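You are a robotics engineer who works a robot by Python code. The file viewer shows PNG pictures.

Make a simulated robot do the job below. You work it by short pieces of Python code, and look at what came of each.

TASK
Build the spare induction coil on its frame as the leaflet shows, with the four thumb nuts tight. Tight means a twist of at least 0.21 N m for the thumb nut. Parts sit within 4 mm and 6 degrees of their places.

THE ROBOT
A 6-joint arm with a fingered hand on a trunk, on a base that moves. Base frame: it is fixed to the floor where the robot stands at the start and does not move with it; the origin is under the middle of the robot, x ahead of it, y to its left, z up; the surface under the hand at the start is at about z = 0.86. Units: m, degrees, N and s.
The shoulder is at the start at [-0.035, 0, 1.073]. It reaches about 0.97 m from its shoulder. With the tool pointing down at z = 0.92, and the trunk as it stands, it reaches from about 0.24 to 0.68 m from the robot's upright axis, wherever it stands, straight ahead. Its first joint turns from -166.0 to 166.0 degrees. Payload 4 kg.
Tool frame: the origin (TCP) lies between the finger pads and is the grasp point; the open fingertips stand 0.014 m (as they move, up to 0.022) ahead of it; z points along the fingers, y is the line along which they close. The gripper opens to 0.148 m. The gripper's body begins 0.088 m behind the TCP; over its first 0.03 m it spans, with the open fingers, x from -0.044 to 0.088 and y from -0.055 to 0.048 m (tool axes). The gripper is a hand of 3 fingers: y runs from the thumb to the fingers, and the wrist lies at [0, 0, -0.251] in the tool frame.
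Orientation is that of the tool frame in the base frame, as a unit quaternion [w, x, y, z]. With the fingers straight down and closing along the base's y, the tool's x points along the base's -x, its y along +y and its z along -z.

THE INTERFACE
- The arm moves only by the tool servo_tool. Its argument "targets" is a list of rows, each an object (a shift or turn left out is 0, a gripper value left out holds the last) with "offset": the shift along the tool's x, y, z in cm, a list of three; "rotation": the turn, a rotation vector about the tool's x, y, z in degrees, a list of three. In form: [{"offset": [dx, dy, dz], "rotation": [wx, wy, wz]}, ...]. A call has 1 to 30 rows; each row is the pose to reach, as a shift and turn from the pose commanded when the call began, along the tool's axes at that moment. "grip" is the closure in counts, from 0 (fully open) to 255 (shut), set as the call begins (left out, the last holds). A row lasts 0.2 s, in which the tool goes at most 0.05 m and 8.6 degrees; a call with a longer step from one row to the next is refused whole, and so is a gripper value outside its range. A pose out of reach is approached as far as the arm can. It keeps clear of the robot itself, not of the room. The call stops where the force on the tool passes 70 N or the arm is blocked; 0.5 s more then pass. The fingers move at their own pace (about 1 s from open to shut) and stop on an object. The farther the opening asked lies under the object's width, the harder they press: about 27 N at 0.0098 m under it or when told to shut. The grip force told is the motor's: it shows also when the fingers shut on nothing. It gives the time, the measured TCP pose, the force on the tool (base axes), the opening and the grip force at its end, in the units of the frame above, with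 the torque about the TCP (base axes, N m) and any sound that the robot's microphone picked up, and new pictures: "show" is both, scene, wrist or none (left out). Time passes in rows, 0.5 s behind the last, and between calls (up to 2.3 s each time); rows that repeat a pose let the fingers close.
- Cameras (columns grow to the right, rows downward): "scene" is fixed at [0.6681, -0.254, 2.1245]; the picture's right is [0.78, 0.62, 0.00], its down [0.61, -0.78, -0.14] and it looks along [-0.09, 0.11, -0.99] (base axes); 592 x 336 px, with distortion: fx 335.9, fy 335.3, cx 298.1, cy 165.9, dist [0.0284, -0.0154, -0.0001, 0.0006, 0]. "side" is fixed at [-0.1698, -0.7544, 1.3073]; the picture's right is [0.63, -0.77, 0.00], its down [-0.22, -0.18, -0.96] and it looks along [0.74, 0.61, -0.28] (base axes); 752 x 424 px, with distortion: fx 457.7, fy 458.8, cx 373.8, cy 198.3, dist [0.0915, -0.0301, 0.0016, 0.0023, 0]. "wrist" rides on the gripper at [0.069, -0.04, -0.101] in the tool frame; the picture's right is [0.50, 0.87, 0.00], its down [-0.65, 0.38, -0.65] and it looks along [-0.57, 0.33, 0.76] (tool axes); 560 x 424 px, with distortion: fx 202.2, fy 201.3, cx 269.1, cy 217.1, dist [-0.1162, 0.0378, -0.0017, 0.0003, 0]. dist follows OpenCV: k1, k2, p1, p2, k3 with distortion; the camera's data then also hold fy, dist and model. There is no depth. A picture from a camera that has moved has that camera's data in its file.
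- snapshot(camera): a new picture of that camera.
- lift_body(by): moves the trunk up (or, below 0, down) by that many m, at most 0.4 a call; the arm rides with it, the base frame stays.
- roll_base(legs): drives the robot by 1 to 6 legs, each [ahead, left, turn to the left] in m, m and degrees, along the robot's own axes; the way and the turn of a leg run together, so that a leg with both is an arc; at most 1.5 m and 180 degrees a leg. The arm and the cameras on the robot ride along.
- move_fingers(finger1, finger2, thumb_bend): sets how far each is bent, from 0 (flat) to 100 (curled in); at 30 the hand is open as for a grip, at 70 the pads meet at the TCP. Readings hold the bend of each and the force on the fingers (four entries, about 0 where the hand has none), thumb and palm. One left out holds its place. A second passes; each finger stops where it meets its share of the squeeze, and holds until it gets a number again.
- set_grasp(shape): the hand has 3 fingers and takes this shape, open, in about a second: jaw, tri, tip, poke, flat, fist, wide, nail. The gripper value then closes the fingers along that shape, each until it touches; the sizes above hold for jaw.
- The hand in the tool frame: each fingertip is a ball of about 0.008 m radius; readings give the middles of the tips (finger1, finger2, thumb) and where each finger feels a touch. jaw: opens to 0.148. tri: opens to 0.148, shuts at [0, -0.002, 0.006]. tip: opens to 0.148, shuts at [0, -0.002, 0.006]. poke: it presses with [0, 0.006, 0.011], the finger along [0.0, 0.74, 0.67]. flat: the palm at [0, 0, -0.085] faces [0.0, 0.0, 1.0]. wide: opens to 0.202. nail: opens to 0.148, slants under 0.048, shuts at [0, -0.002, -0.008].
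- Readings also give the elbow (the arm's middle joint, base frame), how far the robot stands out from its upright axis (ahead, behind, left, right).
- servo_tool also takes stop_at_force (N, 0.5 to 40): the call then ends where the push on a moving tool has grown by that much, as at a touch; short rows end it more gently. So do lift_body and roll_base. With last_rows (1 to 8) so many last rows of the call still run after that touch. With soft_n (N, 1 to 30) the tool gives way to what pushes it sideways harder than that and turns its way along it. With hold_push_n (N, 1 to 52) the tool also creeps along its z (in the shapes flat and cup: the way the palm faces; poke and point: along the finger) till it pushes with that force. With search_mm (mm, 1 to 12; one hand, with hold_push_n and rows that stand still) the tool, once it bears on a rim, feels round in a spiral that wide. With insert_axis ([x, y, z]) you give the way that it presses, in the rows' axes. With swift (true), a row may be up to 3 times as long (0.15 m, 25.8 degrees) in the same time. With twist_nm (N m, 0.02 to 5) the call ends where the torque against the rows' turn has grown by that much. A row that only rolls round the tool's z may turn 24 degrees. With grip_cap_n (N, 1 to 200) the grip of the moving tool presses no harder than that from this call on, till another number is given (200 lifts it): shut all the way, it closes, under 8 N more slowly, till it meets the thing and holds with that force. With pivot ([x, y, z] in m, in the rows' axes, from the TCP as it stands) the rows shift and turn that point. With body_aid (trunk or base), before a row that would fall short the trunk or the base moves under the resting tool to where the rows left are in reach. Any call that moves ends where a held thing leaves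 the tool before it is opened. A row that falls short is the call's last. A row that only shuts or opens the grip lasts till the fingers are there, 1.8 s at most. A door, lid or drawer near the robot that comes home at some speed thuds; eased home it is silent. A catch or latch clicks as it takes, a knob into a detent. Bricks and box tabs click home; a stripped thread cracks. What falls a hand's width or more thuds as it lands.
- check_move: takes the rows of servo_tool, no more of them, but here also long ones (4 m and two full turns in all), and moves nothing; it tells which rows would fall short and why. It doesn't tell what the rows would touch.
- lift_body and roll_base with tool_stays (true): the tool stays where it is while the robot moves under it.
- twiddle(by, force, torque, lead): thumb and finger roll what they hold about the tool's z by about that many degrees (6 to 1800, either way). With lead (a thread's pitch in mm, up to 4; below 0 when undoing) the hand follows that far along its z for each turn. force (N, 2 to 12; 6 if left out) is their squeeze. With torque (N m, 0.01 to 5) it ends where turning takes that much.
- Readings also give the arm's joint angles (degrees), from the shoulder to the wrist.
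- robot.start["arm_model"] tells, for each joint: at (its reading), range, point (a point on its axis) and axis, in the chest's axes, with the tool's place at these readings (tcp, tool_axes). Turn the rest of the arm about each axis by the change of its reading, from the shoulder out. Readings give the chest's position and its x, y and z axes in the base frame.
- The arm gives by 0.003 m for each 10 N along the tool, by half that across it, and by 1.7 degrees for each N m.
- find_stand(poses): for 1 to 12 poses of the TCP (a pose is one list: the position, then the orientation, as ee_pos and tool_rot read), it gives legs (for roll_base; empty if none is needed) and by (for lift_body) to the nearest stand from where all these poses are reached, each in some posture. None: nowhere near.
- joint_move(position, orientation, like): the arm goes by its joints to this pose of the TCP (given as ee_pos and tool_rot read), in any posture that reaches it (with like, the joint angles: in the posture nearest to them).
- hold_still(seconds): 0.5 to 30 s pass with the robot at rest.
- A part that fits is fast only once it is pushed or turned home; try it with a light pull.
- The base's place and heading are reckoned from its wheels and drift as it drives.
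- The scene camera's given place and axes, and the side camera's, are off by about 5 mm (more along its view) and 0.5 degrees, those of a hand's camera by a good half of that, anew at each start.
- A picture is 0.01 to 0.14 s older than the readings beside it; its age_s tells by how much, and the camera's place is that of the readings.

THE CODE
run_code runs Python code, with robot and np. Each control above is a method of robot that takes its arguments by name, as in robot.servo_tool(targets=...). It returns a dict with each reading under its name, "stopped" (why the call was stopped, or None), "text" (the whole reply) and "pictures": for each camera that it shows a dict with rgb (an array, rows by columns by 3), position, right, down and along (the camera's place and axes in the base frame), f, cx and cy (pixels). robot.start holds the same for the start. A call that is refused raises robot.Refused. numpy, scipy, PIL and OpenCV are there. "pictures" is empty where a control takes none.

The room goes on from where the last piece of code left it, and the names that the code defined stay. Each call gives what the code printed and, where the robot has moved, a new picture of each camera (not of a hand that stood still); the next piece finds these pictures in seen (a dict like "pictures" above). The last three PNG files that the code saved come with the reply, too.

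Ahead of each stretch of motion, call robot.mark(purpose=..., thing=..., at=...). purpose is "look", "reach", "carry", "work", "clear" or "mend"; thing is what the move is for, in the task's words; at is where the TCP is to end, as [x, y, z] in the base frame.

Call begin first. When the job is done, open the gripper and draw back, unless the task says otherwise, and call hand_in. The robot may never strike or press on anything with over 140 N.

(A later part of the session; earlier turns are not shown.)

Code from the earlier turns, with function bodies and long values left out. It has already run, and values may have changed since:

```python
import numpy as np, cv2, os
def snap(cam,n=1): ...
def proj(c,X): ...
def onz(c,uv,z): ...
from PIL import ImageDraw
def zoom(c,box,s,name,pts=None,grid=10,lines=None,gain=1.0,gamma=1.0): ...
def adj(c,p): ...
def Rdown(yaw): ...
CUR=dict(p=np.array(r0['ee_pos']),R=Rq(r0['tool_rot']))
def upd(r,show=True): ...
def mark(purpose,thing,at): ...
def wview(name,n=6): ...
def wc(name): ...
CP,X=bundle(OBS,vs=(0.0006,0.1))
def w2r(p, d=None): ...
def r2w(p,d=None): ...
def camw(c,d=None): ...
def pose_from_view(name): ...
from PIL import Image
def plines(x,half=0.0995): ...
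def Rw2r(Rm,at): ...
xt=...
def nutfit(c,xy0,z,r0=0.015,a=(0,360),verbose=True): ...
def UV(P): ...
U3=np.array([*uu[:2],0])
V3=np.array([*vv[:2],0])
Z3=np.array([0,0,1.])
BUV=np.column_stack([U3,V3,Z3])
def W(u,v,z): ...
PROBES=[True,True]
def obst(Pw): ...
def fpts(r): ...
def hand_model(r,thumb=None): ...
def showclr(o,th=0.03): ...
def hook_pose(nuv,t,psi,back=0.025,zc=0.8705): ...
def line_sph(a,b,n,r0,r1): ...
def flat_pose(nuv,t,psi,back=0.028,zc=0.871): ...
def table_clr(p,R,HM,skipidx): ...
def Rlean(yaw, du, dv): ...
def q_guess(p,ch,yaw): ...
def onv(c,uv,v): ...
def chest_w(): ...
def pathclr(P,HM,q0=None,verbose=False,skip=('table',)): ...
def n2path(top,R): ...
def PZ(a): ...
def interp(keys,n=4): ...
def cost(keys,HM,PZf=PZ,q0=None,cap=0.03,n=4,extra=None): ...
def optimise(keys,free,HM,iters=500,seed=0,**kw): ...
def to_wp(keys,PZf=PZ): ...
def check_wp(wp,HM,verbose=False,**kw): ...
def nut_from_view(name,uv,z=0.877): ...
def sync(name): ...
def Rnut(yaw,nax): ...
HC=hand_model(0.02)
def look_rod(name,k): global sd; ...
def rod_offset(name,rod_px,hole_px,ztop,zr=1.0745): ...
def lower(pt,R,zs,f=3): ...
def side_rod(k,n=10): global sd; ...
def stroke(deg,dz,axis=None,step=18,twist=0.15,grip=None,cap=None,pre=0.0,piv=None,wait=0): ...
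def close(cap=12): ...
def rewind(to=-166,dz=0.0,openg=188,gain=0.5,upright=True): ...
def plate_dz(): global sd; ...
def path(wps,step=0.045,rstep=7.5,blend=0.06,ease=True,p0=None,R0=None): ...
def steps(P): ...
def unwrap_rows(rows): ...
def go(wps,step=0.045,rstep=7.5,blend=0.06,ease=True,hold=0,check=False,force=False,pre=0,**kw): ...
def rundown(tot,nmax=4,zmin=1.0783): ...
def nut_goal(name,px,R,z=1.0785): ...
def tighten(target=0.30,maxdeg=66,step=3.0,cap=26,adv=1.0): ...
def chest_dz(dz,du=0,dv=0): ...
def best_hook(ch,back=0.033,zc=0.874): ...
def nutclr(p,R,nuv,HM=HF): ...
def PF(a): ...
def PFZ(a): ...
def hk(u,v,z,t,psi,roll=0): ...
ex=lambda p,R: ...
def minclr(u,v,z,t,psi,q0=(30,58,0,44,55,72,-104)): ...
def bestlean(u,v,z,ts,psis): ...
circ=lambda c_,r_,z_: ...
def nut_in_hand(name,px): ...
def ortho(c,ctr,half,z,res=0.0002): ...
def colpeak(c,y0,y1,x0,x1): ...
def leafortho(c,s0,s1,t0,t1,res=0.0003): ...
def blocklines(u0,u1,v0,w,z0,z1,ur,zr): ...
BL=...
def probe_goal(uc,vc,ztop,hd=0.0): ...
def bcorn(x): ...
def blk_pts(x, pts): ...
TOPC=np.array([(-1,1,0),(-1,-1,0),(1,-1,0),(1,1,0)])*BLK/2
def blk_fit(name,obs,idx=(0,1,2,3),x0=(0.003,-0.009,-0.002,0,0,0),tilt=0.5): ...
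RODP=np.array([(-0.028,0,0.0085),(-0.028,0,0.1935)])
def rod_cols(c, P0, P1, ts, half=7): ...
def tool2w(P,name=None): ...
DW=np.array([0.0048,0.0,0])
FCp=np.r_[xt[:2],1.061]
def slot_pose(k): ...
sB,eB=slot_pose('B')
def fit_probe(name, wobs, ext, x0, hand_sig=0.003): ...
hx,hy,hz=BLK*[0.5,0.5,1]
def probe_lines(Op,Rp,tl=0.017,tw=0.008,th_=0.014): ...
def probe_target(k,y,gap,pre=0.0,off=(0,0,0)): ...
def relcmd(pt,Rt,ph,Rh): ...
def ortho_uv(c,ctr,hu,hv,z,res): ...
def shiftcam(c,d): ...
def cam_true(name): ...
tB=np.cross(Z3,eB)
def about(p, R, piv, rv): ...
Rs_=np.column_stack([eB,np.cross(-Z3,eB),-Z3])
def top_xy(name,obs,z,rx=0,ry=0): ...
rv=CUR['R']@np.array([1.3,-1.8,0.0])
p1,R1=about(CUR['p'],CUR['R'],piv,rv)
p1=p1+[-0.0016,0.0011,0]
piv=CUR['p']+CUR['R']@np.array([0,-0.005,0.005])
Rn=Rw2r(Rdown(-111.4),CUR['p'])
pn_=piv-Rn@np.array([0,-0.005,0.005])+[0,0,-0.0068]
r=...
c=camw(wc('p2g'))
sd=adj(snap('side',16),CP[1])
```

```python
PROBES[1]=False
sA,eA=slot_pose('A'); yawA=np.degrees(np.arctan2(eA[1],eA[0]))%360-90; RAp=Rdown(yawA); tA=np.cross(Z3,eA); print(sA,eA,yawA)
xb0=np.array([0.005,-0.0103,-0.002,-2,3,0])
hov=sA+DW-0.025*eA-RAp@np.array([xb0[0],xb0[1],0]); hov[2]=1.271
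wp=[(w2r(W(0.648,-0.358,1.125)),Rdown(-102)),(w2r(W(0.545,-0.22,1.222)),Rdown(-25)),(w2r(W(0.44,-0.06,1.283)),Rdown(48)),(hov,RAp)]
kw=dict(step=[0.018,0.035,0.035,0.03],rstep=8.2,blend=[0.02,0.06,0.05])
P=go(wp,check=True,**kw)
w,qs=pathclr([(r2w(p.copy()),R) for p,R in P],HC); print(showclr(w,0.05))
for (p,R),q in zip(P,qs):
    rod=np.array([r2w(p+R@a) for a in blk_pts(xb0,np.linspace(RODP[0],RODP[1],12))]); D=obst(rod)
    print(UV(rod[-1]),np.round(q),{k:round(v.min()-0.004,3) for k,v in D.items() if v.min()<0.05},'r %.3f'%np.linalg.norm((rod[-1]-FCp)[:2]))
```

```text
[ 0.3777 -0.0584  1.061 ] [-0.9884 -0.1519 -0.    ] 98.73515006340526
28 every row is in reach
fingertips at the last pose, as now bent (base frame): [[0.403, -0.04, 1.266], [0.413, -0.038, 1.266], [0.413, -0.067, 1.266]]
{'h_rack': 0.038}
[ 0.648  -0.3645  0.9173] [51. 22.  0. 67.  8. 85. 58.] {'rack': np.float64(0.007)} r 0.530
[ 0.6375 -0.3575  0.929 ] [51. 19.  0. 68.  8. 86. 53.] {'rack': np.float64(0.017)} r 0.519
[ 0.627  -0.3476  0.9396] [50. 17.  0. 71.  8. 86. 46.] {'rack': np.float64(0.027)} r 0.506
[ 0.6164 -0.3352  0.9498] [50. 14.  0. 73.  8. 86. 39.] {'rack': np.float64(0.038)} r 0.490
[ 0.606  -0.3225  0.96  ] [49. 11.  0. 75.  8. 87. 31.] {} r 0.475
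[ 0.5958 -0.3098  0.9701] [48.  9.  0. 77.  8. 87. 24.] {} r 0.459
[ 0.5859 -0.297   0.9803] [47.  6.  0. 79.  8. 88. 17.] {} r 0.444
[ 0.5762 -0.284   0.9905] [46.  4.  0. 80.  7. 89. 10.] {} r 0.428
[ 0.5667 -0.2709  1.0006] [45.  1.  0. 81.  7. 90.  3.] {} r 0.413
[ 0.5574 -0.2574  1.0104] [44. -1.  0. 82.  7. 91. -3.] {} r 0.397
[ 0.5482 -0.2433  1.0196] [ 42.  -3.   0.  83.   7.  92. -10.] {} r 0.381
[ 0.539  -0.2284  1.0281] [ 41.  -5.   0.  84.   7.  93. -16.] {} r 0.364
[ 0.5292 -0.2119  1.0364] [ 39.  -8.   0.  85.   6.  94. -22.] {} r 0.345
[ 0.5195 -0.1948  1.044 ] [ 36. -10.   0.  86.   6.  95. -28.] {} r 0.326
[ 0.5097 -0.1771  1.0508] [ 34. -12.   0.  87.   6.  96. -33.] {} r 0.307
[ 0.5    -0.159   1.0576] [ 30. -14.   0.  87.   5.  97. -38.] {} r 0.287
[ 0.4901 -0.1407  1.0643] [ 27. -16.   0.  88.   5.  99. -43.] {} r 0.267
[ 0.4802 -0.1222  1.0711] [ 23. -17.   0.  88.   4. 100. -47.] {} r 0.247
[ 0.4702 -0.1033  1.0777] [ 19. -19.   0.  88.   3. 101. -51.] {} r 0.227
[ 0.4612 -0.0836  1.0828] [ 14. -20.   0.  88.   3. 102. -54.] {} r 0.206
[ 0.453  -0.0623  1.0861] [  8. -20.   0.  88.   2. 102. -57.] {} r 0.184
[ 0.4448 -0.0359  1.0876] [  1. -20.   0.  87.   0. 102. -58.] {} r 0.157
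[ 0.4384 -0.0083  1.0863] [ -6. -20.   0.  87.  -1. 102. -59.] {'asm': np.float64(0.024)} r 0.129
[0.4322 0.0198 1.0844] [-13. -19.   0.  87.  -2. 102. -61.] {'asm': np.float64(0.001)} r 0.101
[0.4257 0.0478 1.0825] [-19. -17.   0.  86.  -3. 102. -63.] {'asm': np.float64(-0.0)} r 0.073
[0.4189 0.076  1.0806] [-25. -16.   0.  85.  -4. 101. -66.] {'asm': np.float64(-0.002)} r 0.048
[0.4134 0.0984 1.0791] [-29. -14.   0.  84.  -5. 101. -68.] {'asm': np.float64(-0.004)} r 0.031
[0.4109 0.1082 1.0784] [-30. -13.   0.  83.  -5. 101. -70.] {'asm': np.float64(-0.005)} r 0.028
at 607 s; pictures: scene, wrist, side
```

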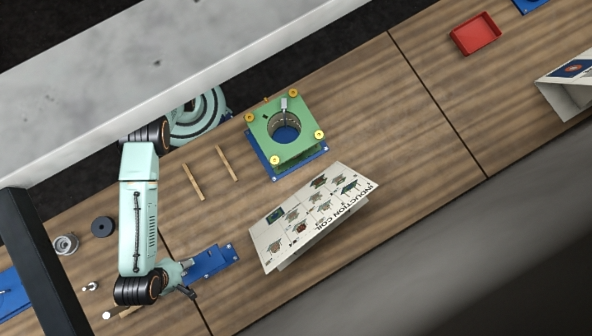

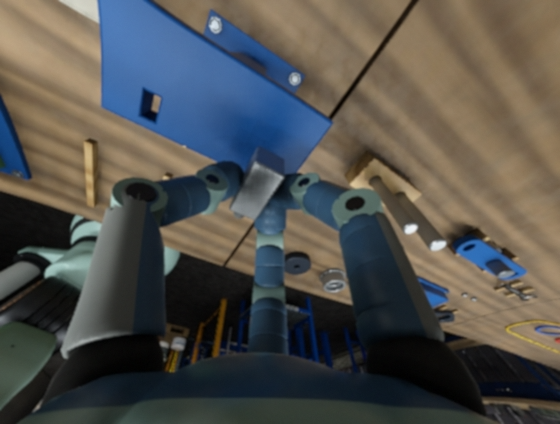

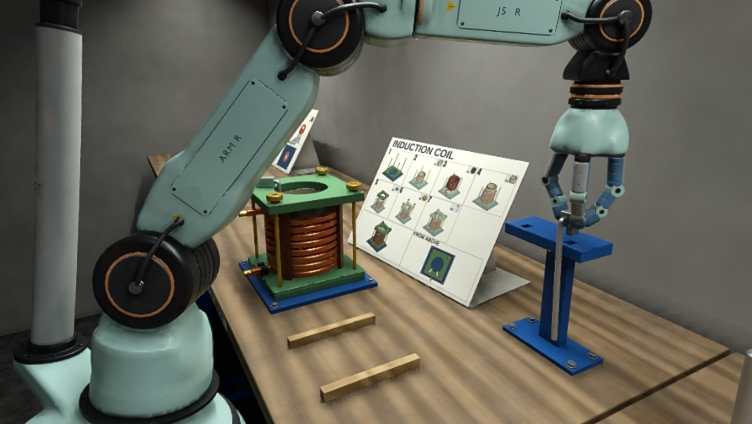

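```python
mark('carry','second probe',np.r_[(sA+DW-RAp@np.array([xb0[0],xb0[1],0]))[:2],1.08])
r=go(wp,**kw); print(r['fingertips'])
wview('p2h',10); sync('p2h')
c=camw(wc('p2h')); zoom(c,(190,70,350,250),5.5,'c.png',grid=10,gamma=0.8)
sd=adj(snap('side',16),CP[1]); zoom(sd,(235,60,345,205),7,'b.png',grid=10,gamma=0.8)
sc=adj(snap('scene',10),CP[0]); zoom(sc,(225,70,315,160),10,'a.png',grid=5,gamma=0.8)
pr_=tool2w(blk_pts(xb0,RODP)); print(proj(sd,pr_),proj(sc,pr_))
```

```text
t 612.8 p [0.4087, -0.0428, 1.2724] yaw 99.06 z-axis [ 0.0063 -0.0035 -1.    ] F [0.1, -0.1, -1.8] T [0.03, 0.03, -0.03] w 0.02 gf 19.8 stop None
   q [-30.9, -13.3, 0.0, 82.9, -5.7, 101.2, -69.7] bend [71.0, 71.0, 61.0] ff [0.0, 0.0, 0.1, 0.0, 17.4, 0.0]
   >> touch: [-, -, [0.0002, -0.0197, 0.0051]]
   >> joints allow a turn about the tool's z of: [240.0, -100.0]
[[0.0058, 0.0043, 0.0034], [-0.0043, 0.0043, 0.004], [-0.0005, -0.0245, 0.0052]]
[[289.8608  87.568 ]
 [289.8922 180.7994]] [[273.8389 103.6543]
 [276.3931 119.9749]]
at 613 s; pictures: scene, wrist, side, c.png, b.png, a.png
```

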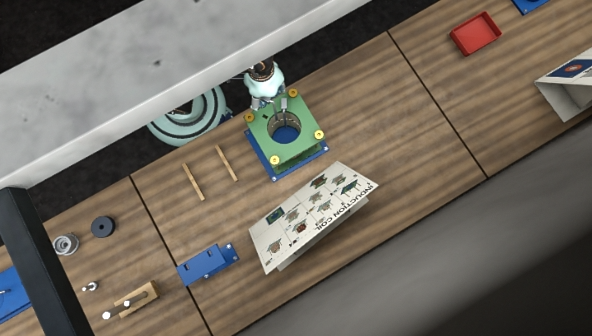

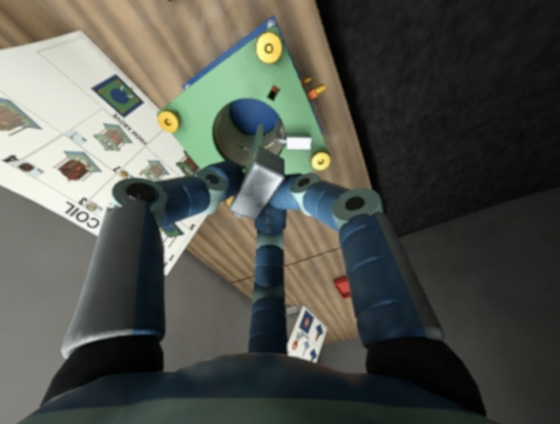

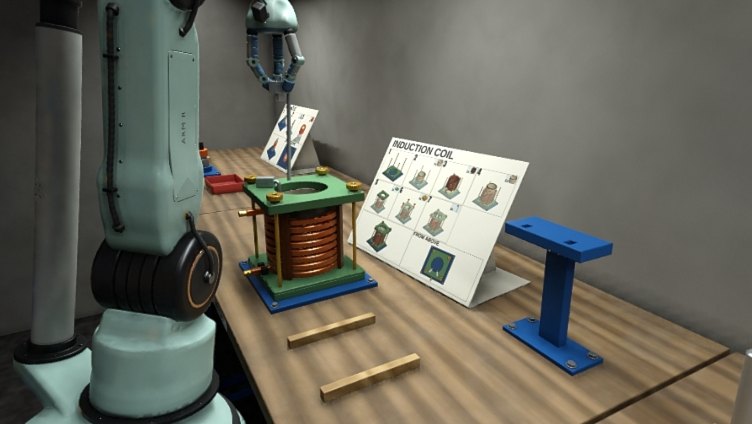

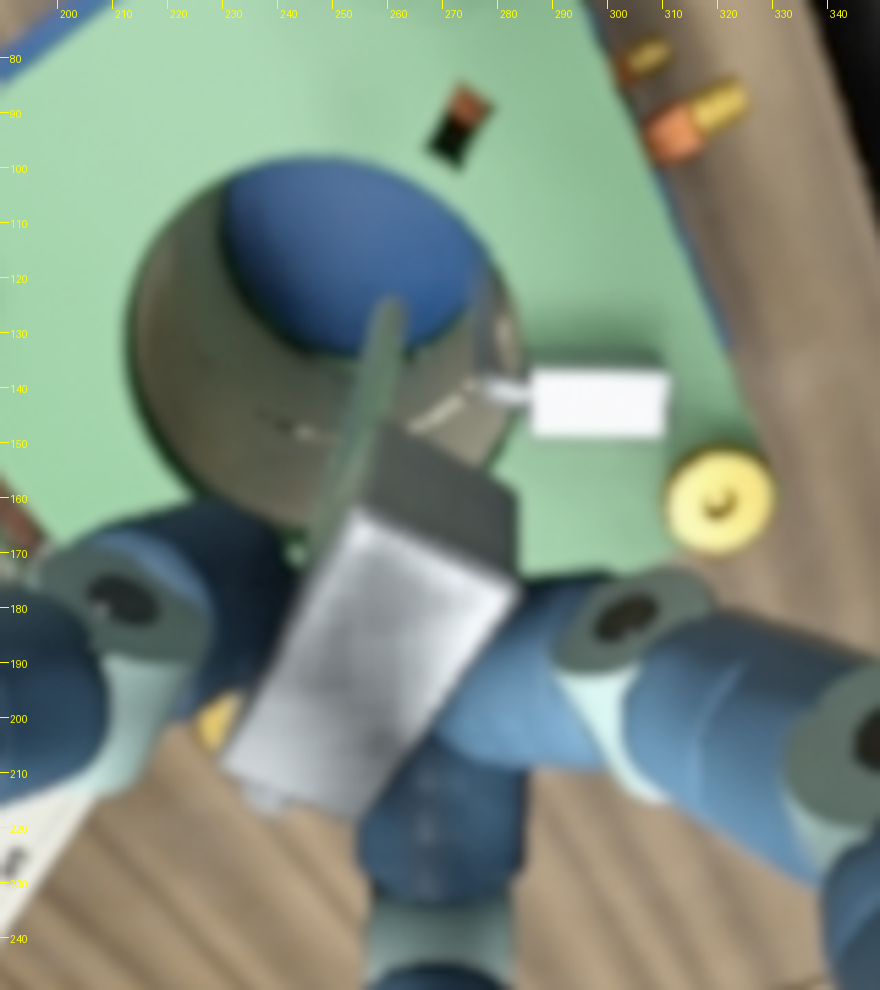

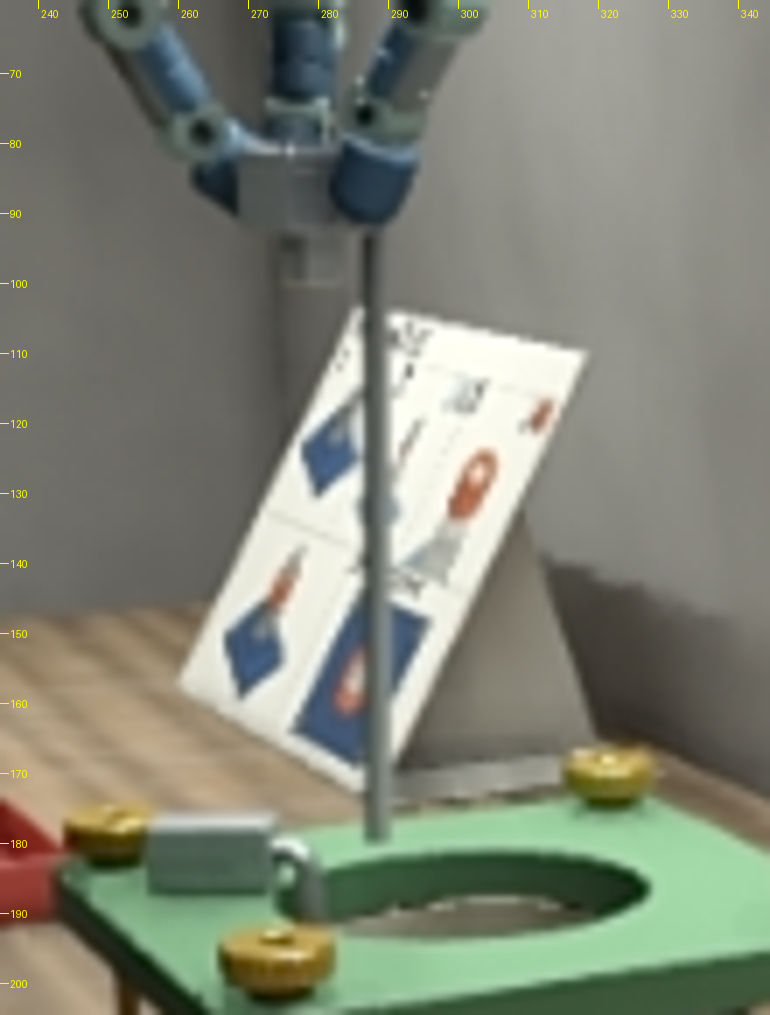

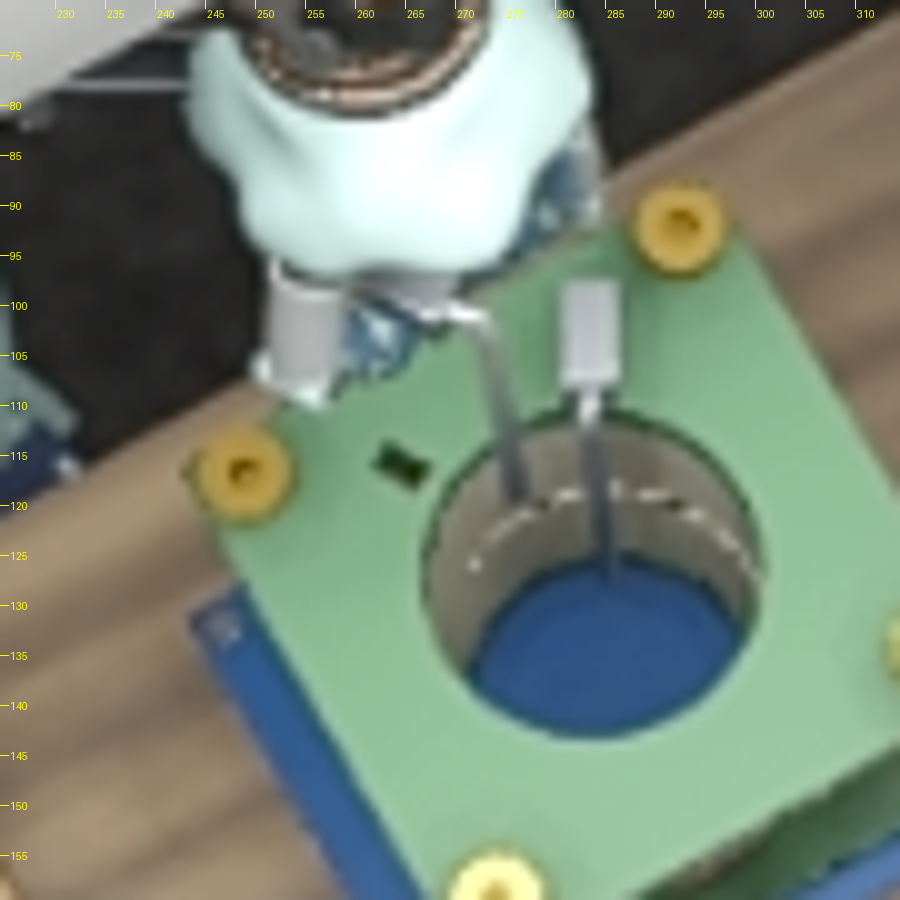

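```python
wobs=[(TOPC[0],(254.6,218.6)),(TOPC[1],(229.7,208.6)),(TOPC[2],(254.0,161.9)),(TOPC[3],(284.0,177.1)),((hx,hy,hz),(283.5,159.5)),((-0.028,0,0.1925),(260.4,125.5))]
ext=[(sd,(-0.028,0,0.028),(287.6,96.6),(1,0)),(sd,(-0.028,0,0.1935),(288.4,179.5),(1,0.5)),(sc,(-0.028,0,0.013),(272.9,102.5),(1,0.4)),(sc,(-0.028,0,0.1925),(276.3,119.2),(1,0.5)),(sd,(0,0,0.036),(279.2,100.0),(0.6,0.3))]
y,Op,Rp,ph,Rh=fit_probe('p2h',wobs,ext,xb0)
assert abs(y[3])<6 and abs(y[4])<7
wp=[relcmd(*probe_target('A',y,0.135,0.4,-0.018*eA),ph,Rh),relcmd(*probe_target('A',y,0.045,0.7,-0.010*eA),ph,Rh),relcmd(*probe_target('A',y,0.02,1.0,-0.001*eA),ph,Rh),relcmd(*probe_target('A',y,0.0065,1.0,-0.001*eA),ph,Rh)]
kw=dict(step=[0.02,0.03,0.018,0.008],rstep=3,blend=[0.02,0.012,0.006])
P=path(wp,**kw)
for p,R in P:
    q_=p-CUR['p']+ph; Rr=R@CUR['R'].T@Rh; e_=q_+Rr@blk_pts(y[:6],[RODP[1]])[0]; print(np.round(e_,4),'r %.4f'%np.linalg.norm((e_-FCp)[:2]))
# room of the hand at the seat, toward nut A and the first probe
pt,Rt=probe_target('A',y,-0.014,1.0)
for rr,th_r in((0.008,0.024),(0.028,0.028)):
    HM_=hand_model(rr,thumb=fpts(th_r)); Hc=HM_[0]@Rt.T+pt
    nA=X['At']; dn=np.hypot(np.maximum(np.linalg.norm(Hc[:,:2]-nA[:2],axis=1)-0.015,0),np.maximum(Hc[:,2]-1.0765,0))-HM_[1]
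    L_=(Hc-(sB+[0,0,0.011]))@np.column_stack([eB,tB,Z3]); db=np.linalg.norm(np.maximum(np.abs(L_+[0.006,0,0])-[0.025,0.008,0.012],0),axis=1)-HM_[1]
    print(rr,'nut A %.4f probe1 %.4f'%(dn.min(),db.min()))
```

```text
in hand [  5.  -10.5  -3.7] [-1.66  3.13 -1.37] hand off [-0.2 -3.1  1.5] [ 0.13 -0.26  0.02]
res [-2.3  1.1  0.5  1.2  3.6  1.6 -1.8 -1.  -0.8 -3.6  0.6  1.2  0.9 -0.   0.1 -0.1  1.4 -0.1 -1.4 -0.6 -1.5  0.6 -0.1 -1.   0.5  0.5 -1.   0.1]
world top centre [ 0.4008 -0.0559  1.2785] rod dir [-0.0499  0.0178 -0.9986] heading -169.39872594152715
[ 0.42   -0.0482  1.0736] r 0.0295
[ 0.4223 -0.0498  1.0546] r 0.0273
[ 0.424  -0.0514  1.0342] r 0.0258
[ 0.4216 -0.0517  1.005 ] r 0.0282
[ 0.4193 -0.052   0.9759] r 0.0305
[ 0.4162 -0.0525  0.9477] r 0.0337
[ 0.4114 -0.0533  0.9311] r 0.0385
[ 0.4091 -0.0536  0.9195] r 0.0408
[ 0.4091 -0.0536  0.9132] r 0.0408
[ 0.4091 -0.0536  0.9105] r 0.0408
0.008 nut A 0.0197 probe1 0.0059
0.028 nut A 0.0196 probe1 -0.0020
at 613 s; pictures: none, as the robot has not moved
```

```python
r=go(wp,**kw); print(r['fingertips'])
wview('p2i',10); sync('p2i')
c=camw(wc('p2i')); zoom(c,(200,110,330,240),7.5,'c.png',grid=10,gamma=0.8)
sd=adj(snap('side',16),CP[1]); RsA=np.column_stack([eA,np.cross(-Z3,eA),-Z3])
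zoom(sd,(245,160,305,210),16,'b.png',grid=5,gamma=0.7,lines=[proj(sd,l) for l in probe_lines(sA+[0,0,0.0425],RsA)])
sc=adj(snap('scene',10),CP[0]); zoom(sc,(240,85,310,150),13,'a.png',grid=5,gamma=0.8,lines=[proj(sc,l) for l in probe_lines(sA+[0,0,0.0425],RsA)[-1:]])
```

```text
t 615.0 p [0.388, -0.0448, 1.0954] yaw 96.96 z-axis [ 0.0648 -0.0121 -0.9978] F [-1.1, -0.5, -1.8] T [0.01, 0.03, -0.02] w 0.02 gf 19.9 stop None
   q [-31.5, -19.4, 0.0, 118.7, -8.6, 69.2, -63.0] bend [71.0, 71.0, 61.0] ff [0.1, 0.0, 0.0, 0.1, 17.4, 0.0]
   >> touch: [-, -, [0.0005, -0.0196, 0.0047]]
   >> joints allow a turn about the tool's z of: [230.0, -110.0]
[[0.0058, 0.0043, 0.0034], [-0.0043, 0.0043, 0.004], [-0.0005, -0.0245, 0.0052]]
at 615 s; pictures: scene, wrist, side, c.png, b.png, a.png
```

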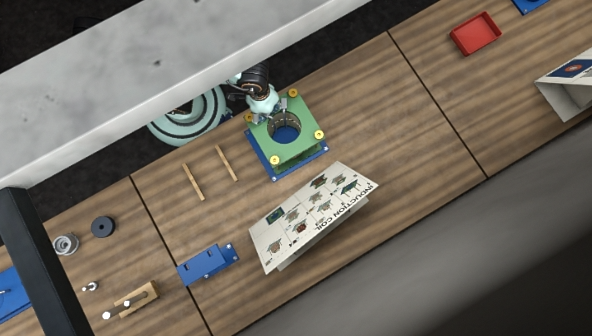

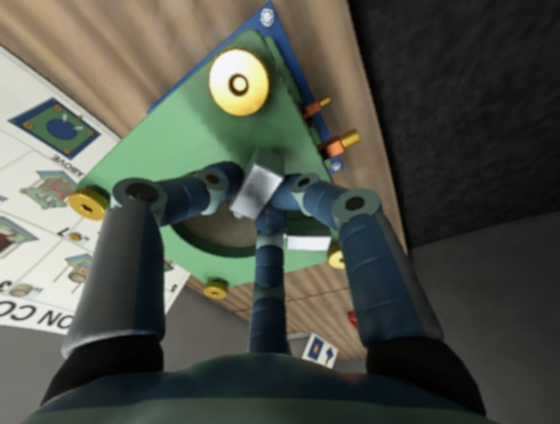

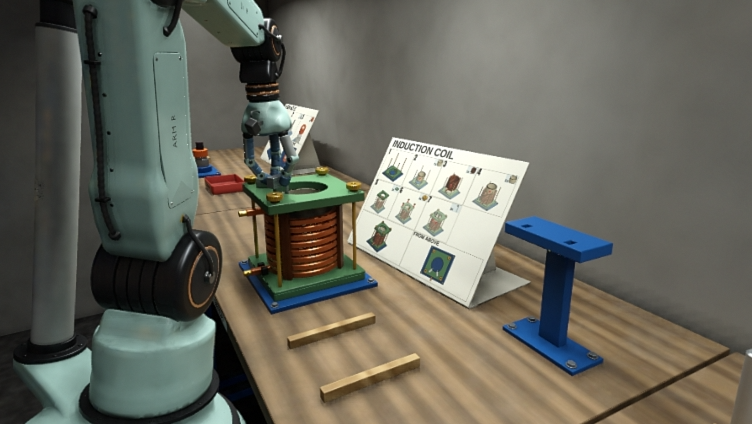

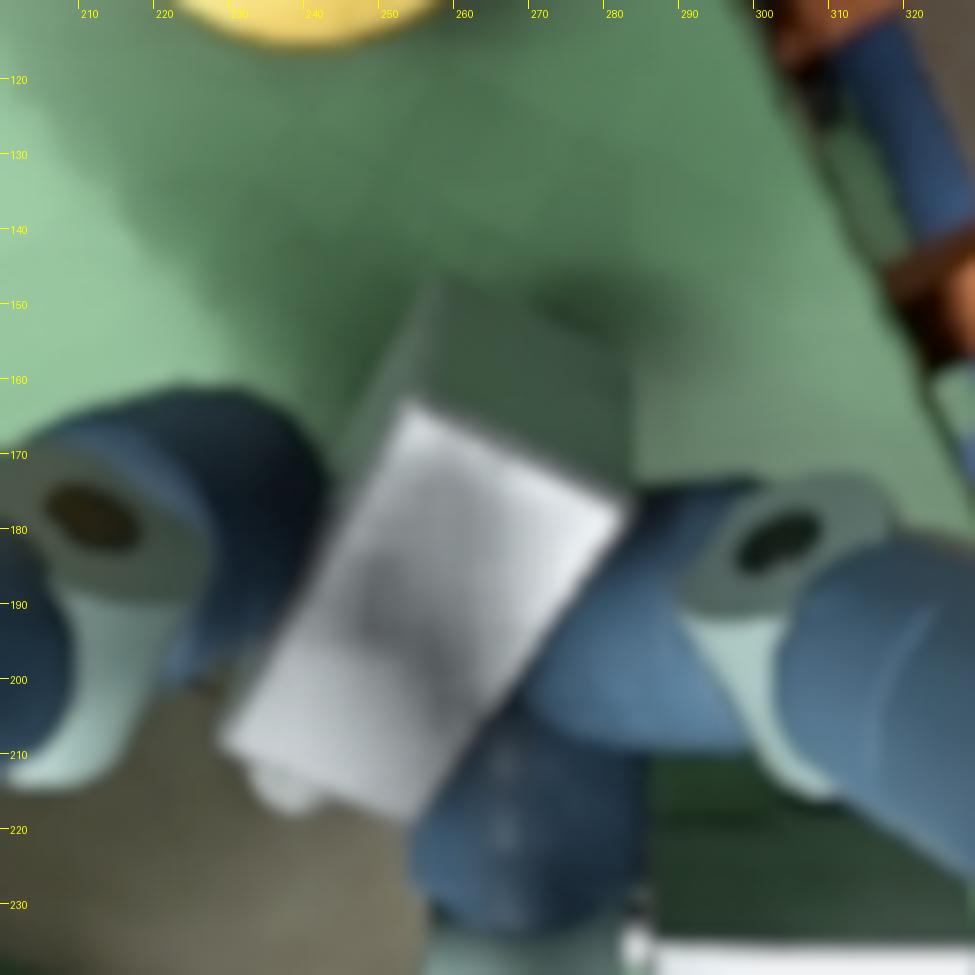

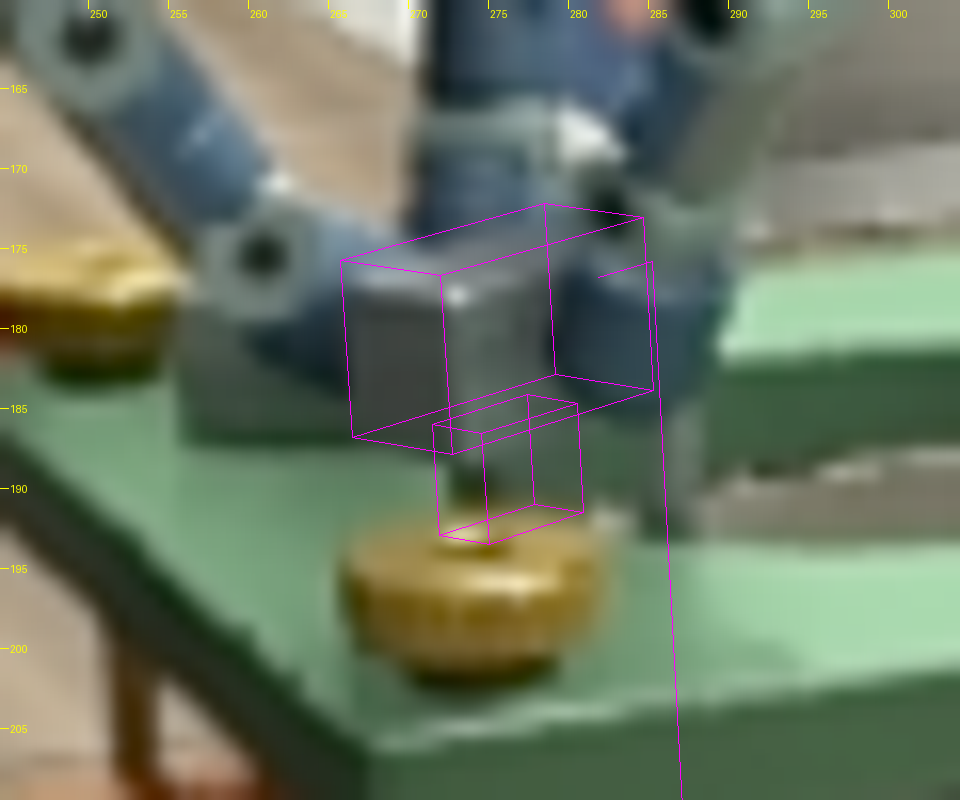

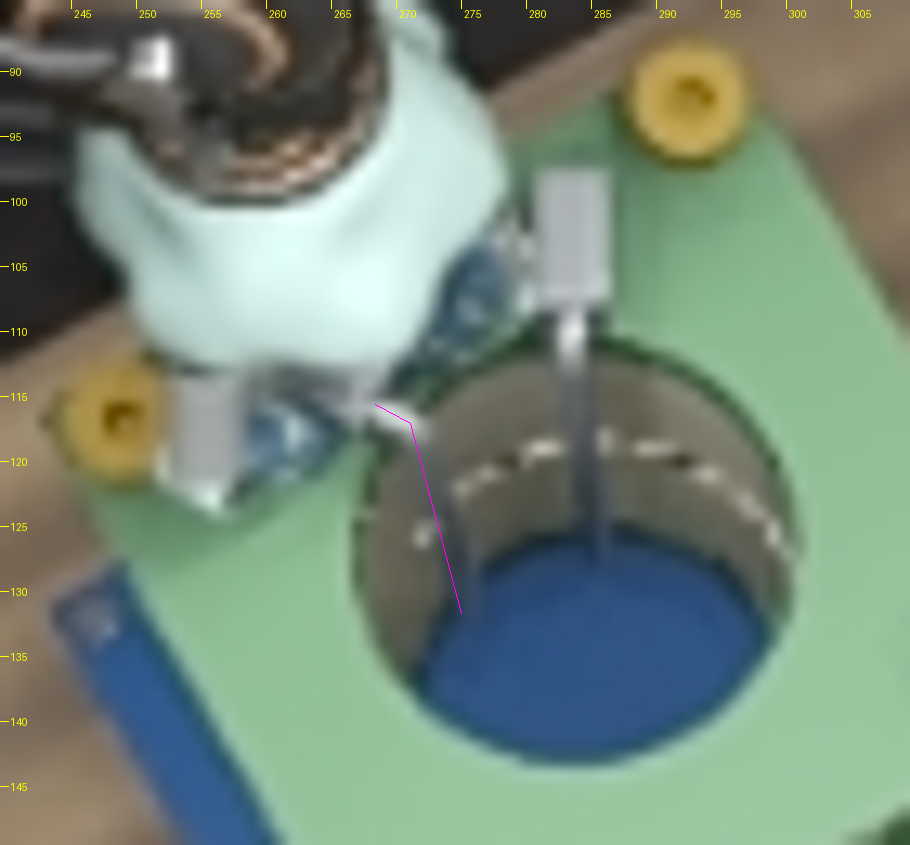

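```python
ctr=FCp-0.06*U3-0.03*V3; res=0.0002; out=[]
for nm in('p2h','p2i'):
    im=Image.fromarray(np.clip(255*(ortho_uv(cam_true(nm),ctr,0.05,0.09,1.061,res)/255.)**0.7,0,255).astype(np.uint8)); d=ImageDraw.Draw(im)
    f=lambda P:(((P-ctr)@V3+0.09)/res,((P-ctr)@U3+0.05)/res)
    for k in'AB':
        s,e=slot_pose(k); t_=np.cross(Z3,e); d.line([f(s+a*0.009*e+b*0.0045*t_) for a,b in((-1,-1),(1,-1),(1,1),(-1,1),(-1,-1))],fill=(255,0,255))
    for l in plines(xt)[:1]+plines(xt)[2:]: d.line([f(p) for p in l],fill=(255,0,255))
    out.append(np.array(im))
Image.fromarray(np.vstack(out)).save('a.png')
def nutpos(nm,px):
    c=cam_true(nm); p0=np.array(onz(c,np.array(px,float),1.0765)).reshape(-1); x=nutfit(c,p0[:2],1.0765,verbose=False); return x
print(nutpos('p2h',(269,48)),nutpos('p2i',(238.5,84)),X['At'])
zoom(cam_true('p2i'),(195,35,285,125),9,'b.png',grid=10,gamma=1.2)
p,R=pose_from_view('p2i'); yy=y[:6].copy(); yy[4]+=0.7
tenw=p-DW+R@blk_pts(yy,[(0,0,0.036)])[0]; print('tenon - model slot, uv',1000*(tenw-sA)@BUV)
p,R=pose_from_view('p1f'); print('first probe, same measure',1000*(p-DW+R@blk_pts(np.array([0.0029,-0.0097,-0.0042,-2.03,5.1,0.29]),[(0,0,0.036)])[0]-sB)@BUV)
```

```text
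[ 0.3425 -0.0924  0.0147] [ 0.3425 -0.0915  0.0147] [ 0.3438 -0.0943  1.0738]
tenon - model slot, uv [-1.0896  4.3294  1.362 ]
first probe, same measure [-2.416   2.0759  3.3371]
at 615 s; pictures: a.png, b.png
```

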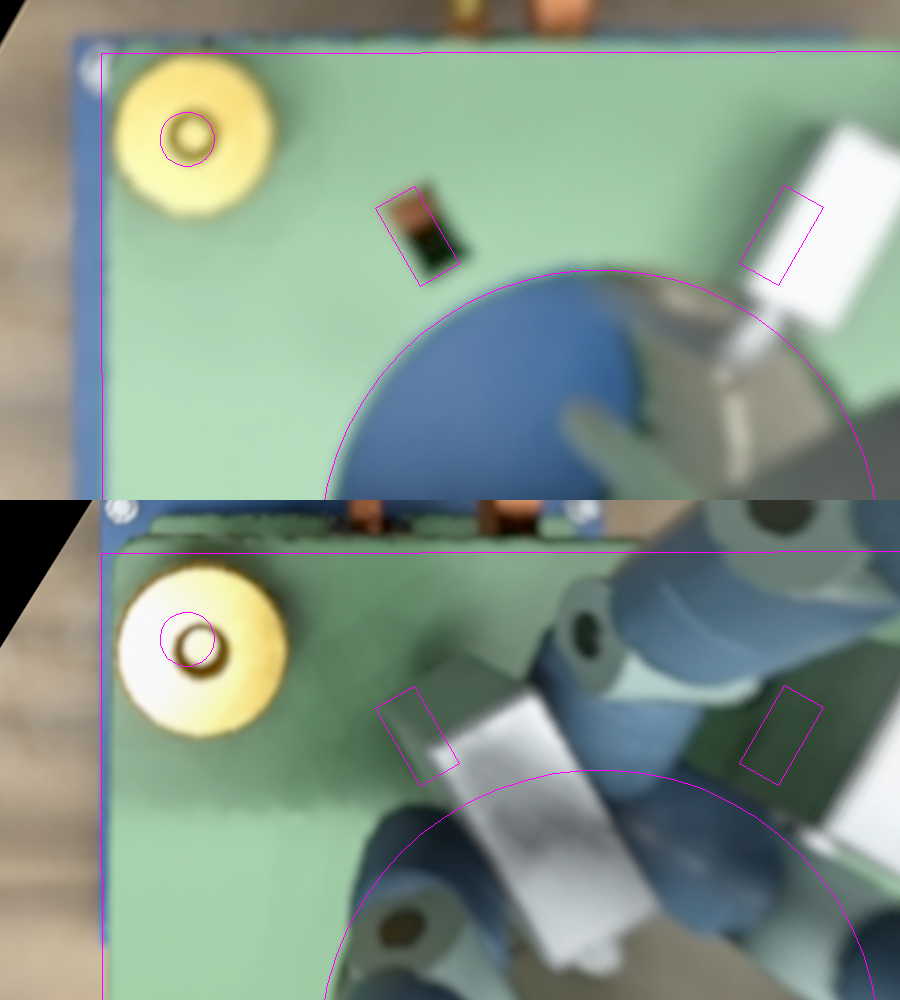

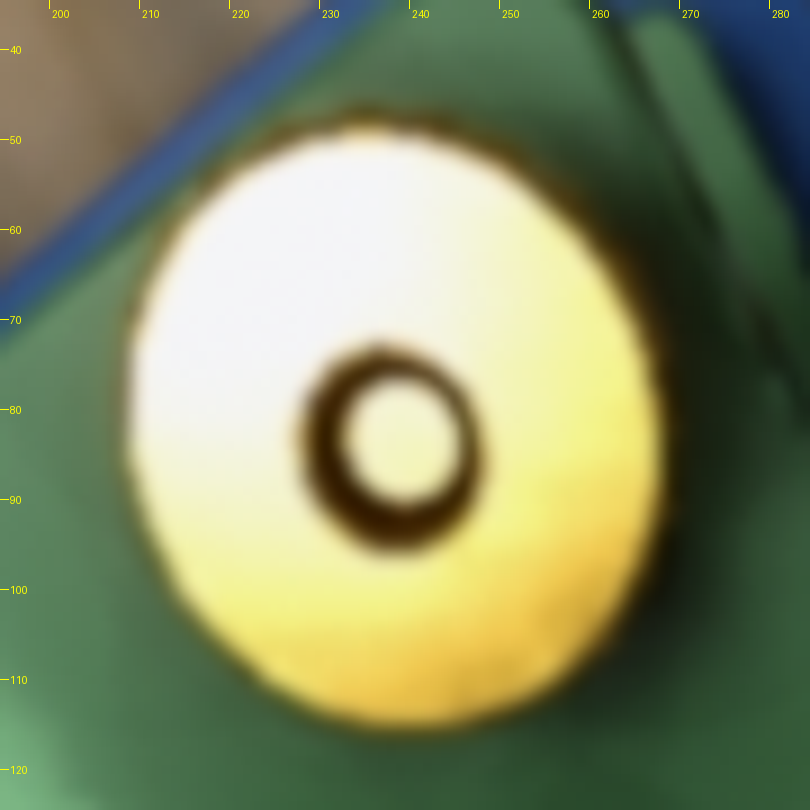

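```python
p1=CUR['p']-0.0007*U3-0.0011*V3; R1=CUR['R']
mark('carry','second probe',p1-[0,0,0.019])
r=go([(p1-[0,0,0.001],R1),(p1-[0,0,0.023],R1)],step=0.004,blend=0.001,stop_at_force=4); print(r['fingertips'])
wview('p2j',10); sync('p2j')
sd=adj(snap('side',16),CP[1])
zoom(sd,(245,160,305,210),16,'b.png',grid=5,gamma=0.7,lines=[proj(sd,l) for l in probe_lines(sA+[0,0,0.022],RsA)])
sc=adj(snap('scene',10),CP[0]); zoom(sc,(240,85,310,150),13,'a.png',grid=5,gamma=0.8,lines=[proj(sc,l) for l in probe_lines(sA+[0,0,0.022],RsA)[-1:]])
```

```text
t 617.0 p [0.3854, -0.0451, 1.0781] yaw 96.95 z-axis [ 0.0713 -0.0197 -0.9973] F [-1.0, -0.1, -1.3] T [-0.01, 0.02, 0.0] w 0.0202 gf 20.8 stop stopped in row 8: the force on the tool changed by as much as was asked; the commanded pose now lies on the row's line, as far along as the tool got
   q [-31.6, -19.0, 0.0, 121.3, -9.3, 66.2, -62.3] bend [71.0, 71.0, 61.0] ff [0.0, 0.0, 0.0, 0.1, 18.0, 0.1]
   >> touch: [-, -, [-0.0002, -0.0195, 0.005]]
   >> joints allow a turn about the tool's z of: [230.0, -110.0]
   >> stopped in row 8: the force on the tool changed by as much as was asked; the commanded pose now lies on the row's line, as far along as the tool got
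[[0.0058, 0.0043, 0.0034], [-0.0043, 0.0043, 0.004], [-0.0005, -0.0245, 0.0052]]
at 617 s; pictures: scene, wrist, side, b.png, a.png
```

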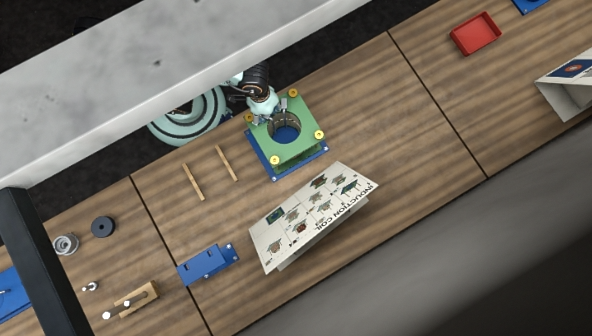

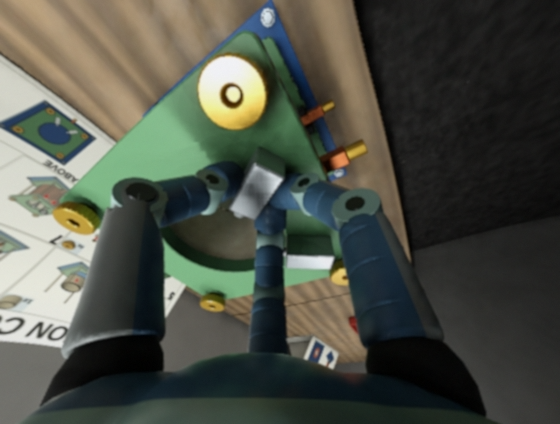

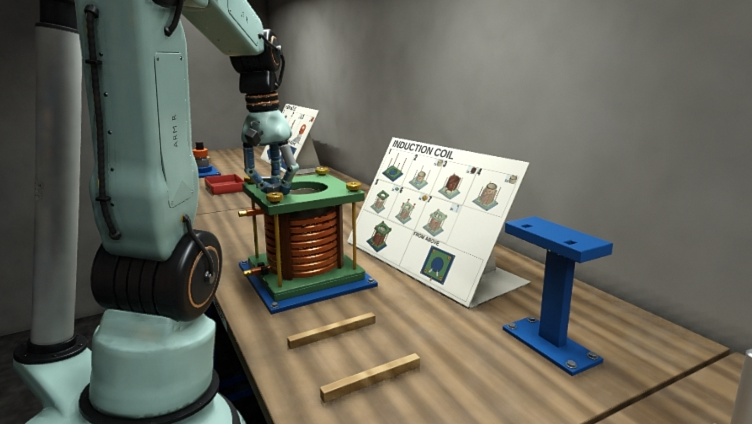

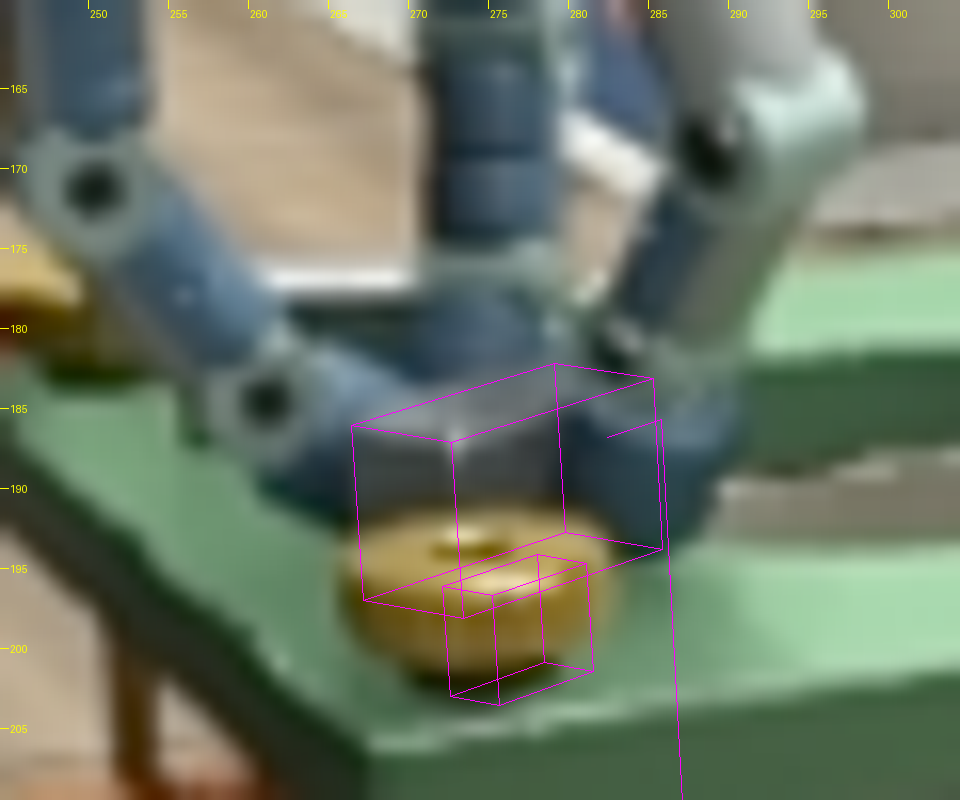

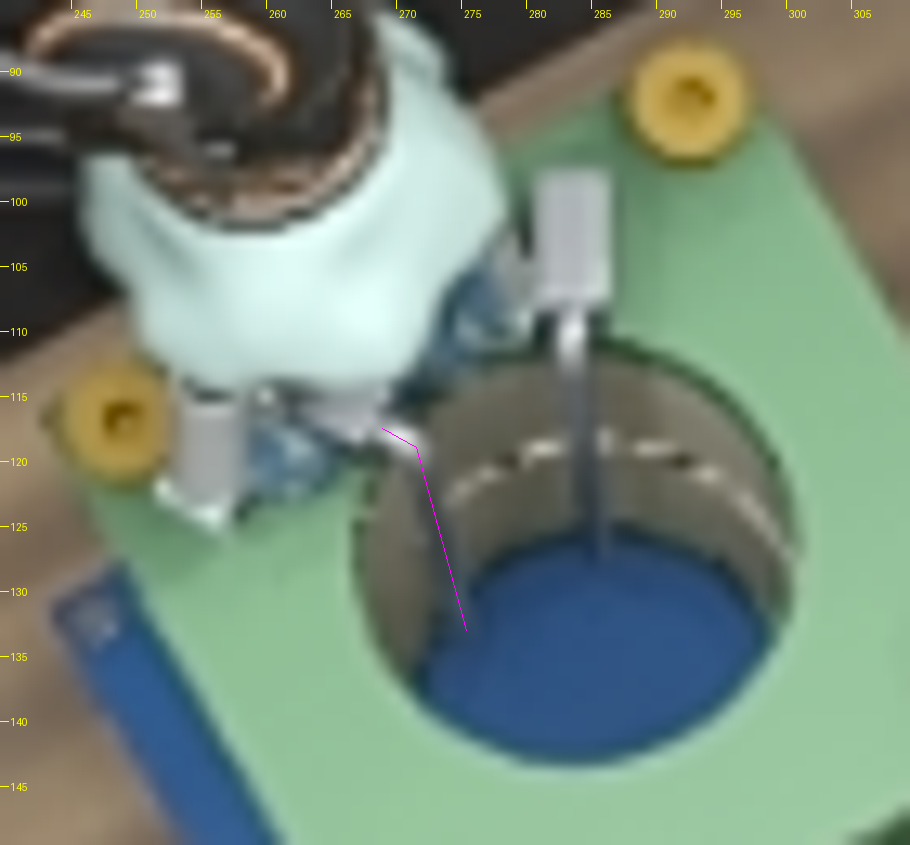

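```python
mark('clear','second probe',CUR['p']+[0,0,0.05])
r=upd(robot.move_fingers(finger1=66,finger2=67,thumb_bend=55)); print(r['fingertips'])
if max(r['finger forces'])<6:
    up=CUR['p']+0.05*(0.5*Z3-0.5*CUR['R'][:,2])
    r=go([(up,CUR['R'])],step=0.018)
wview('fin0',12); sync('fin0')
zoom(wc('fin0'),(60,0,420,330),3,'c.png',grid=20,gamma=0.8)
sd=adj(snap('side',16),CP[1])
zoom(sd,(240,160,310,210),15,'b.png',grid=5,gamma=0.7,lines=[proj(sd,l) for l in probe_lines(sA+[0,0,0.022],RsA)[:1]+probe_lines(sB+[0,0,0.022],Rs_)[:1]])
```

```text
t 618.1 p [0.3855, -0.0451, 1.0782] yaw 96.95 z-axis [ 0.0713 -0.0197 -0.9973] F [0.1, -0.9, 0.5] T [0.0, 0.02, 0.0] w 0.0308 gf 0.1 stop None
   q [-31.6, -19.1, 0.0, 121.3, -9.3, 66.2, -62.2] bend [66.0, 67.0, 54.0] ff [0.0, 0.1, 0.0, 0.0, 0.0, 0.0]
   >> mean force: [-0.12, 0.26, -0.36]
[[0.0123, 0.008, 0.0058], [-0.0118, 0.0073, 0.0054], [-0.0004, -0.0359, 0.0058]]
t 620.2 p [0.3828, -0.0464, 1.1269] yaw 96.95 z-axis [ 0.0713 -0.0197 -0.9973] F [1.1, -0.3, -0.5] T [-0.02, 0.0, 0.02] w 0.0308 gf 0.1 stop None
   q [-32.9, -20.8, 0.0, 114.7, -9.1, 74.7, -62.3] bend [66.0, 67.0, 55.0] ff [0.0, 0.0, 0.0, 0.1, 0.0, 0.0]
   >> joints allow a turn about the tool's z of: [230.0, -110.0]
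at 620 s; pictures: scene, wrist, side, c.png, b.png
```

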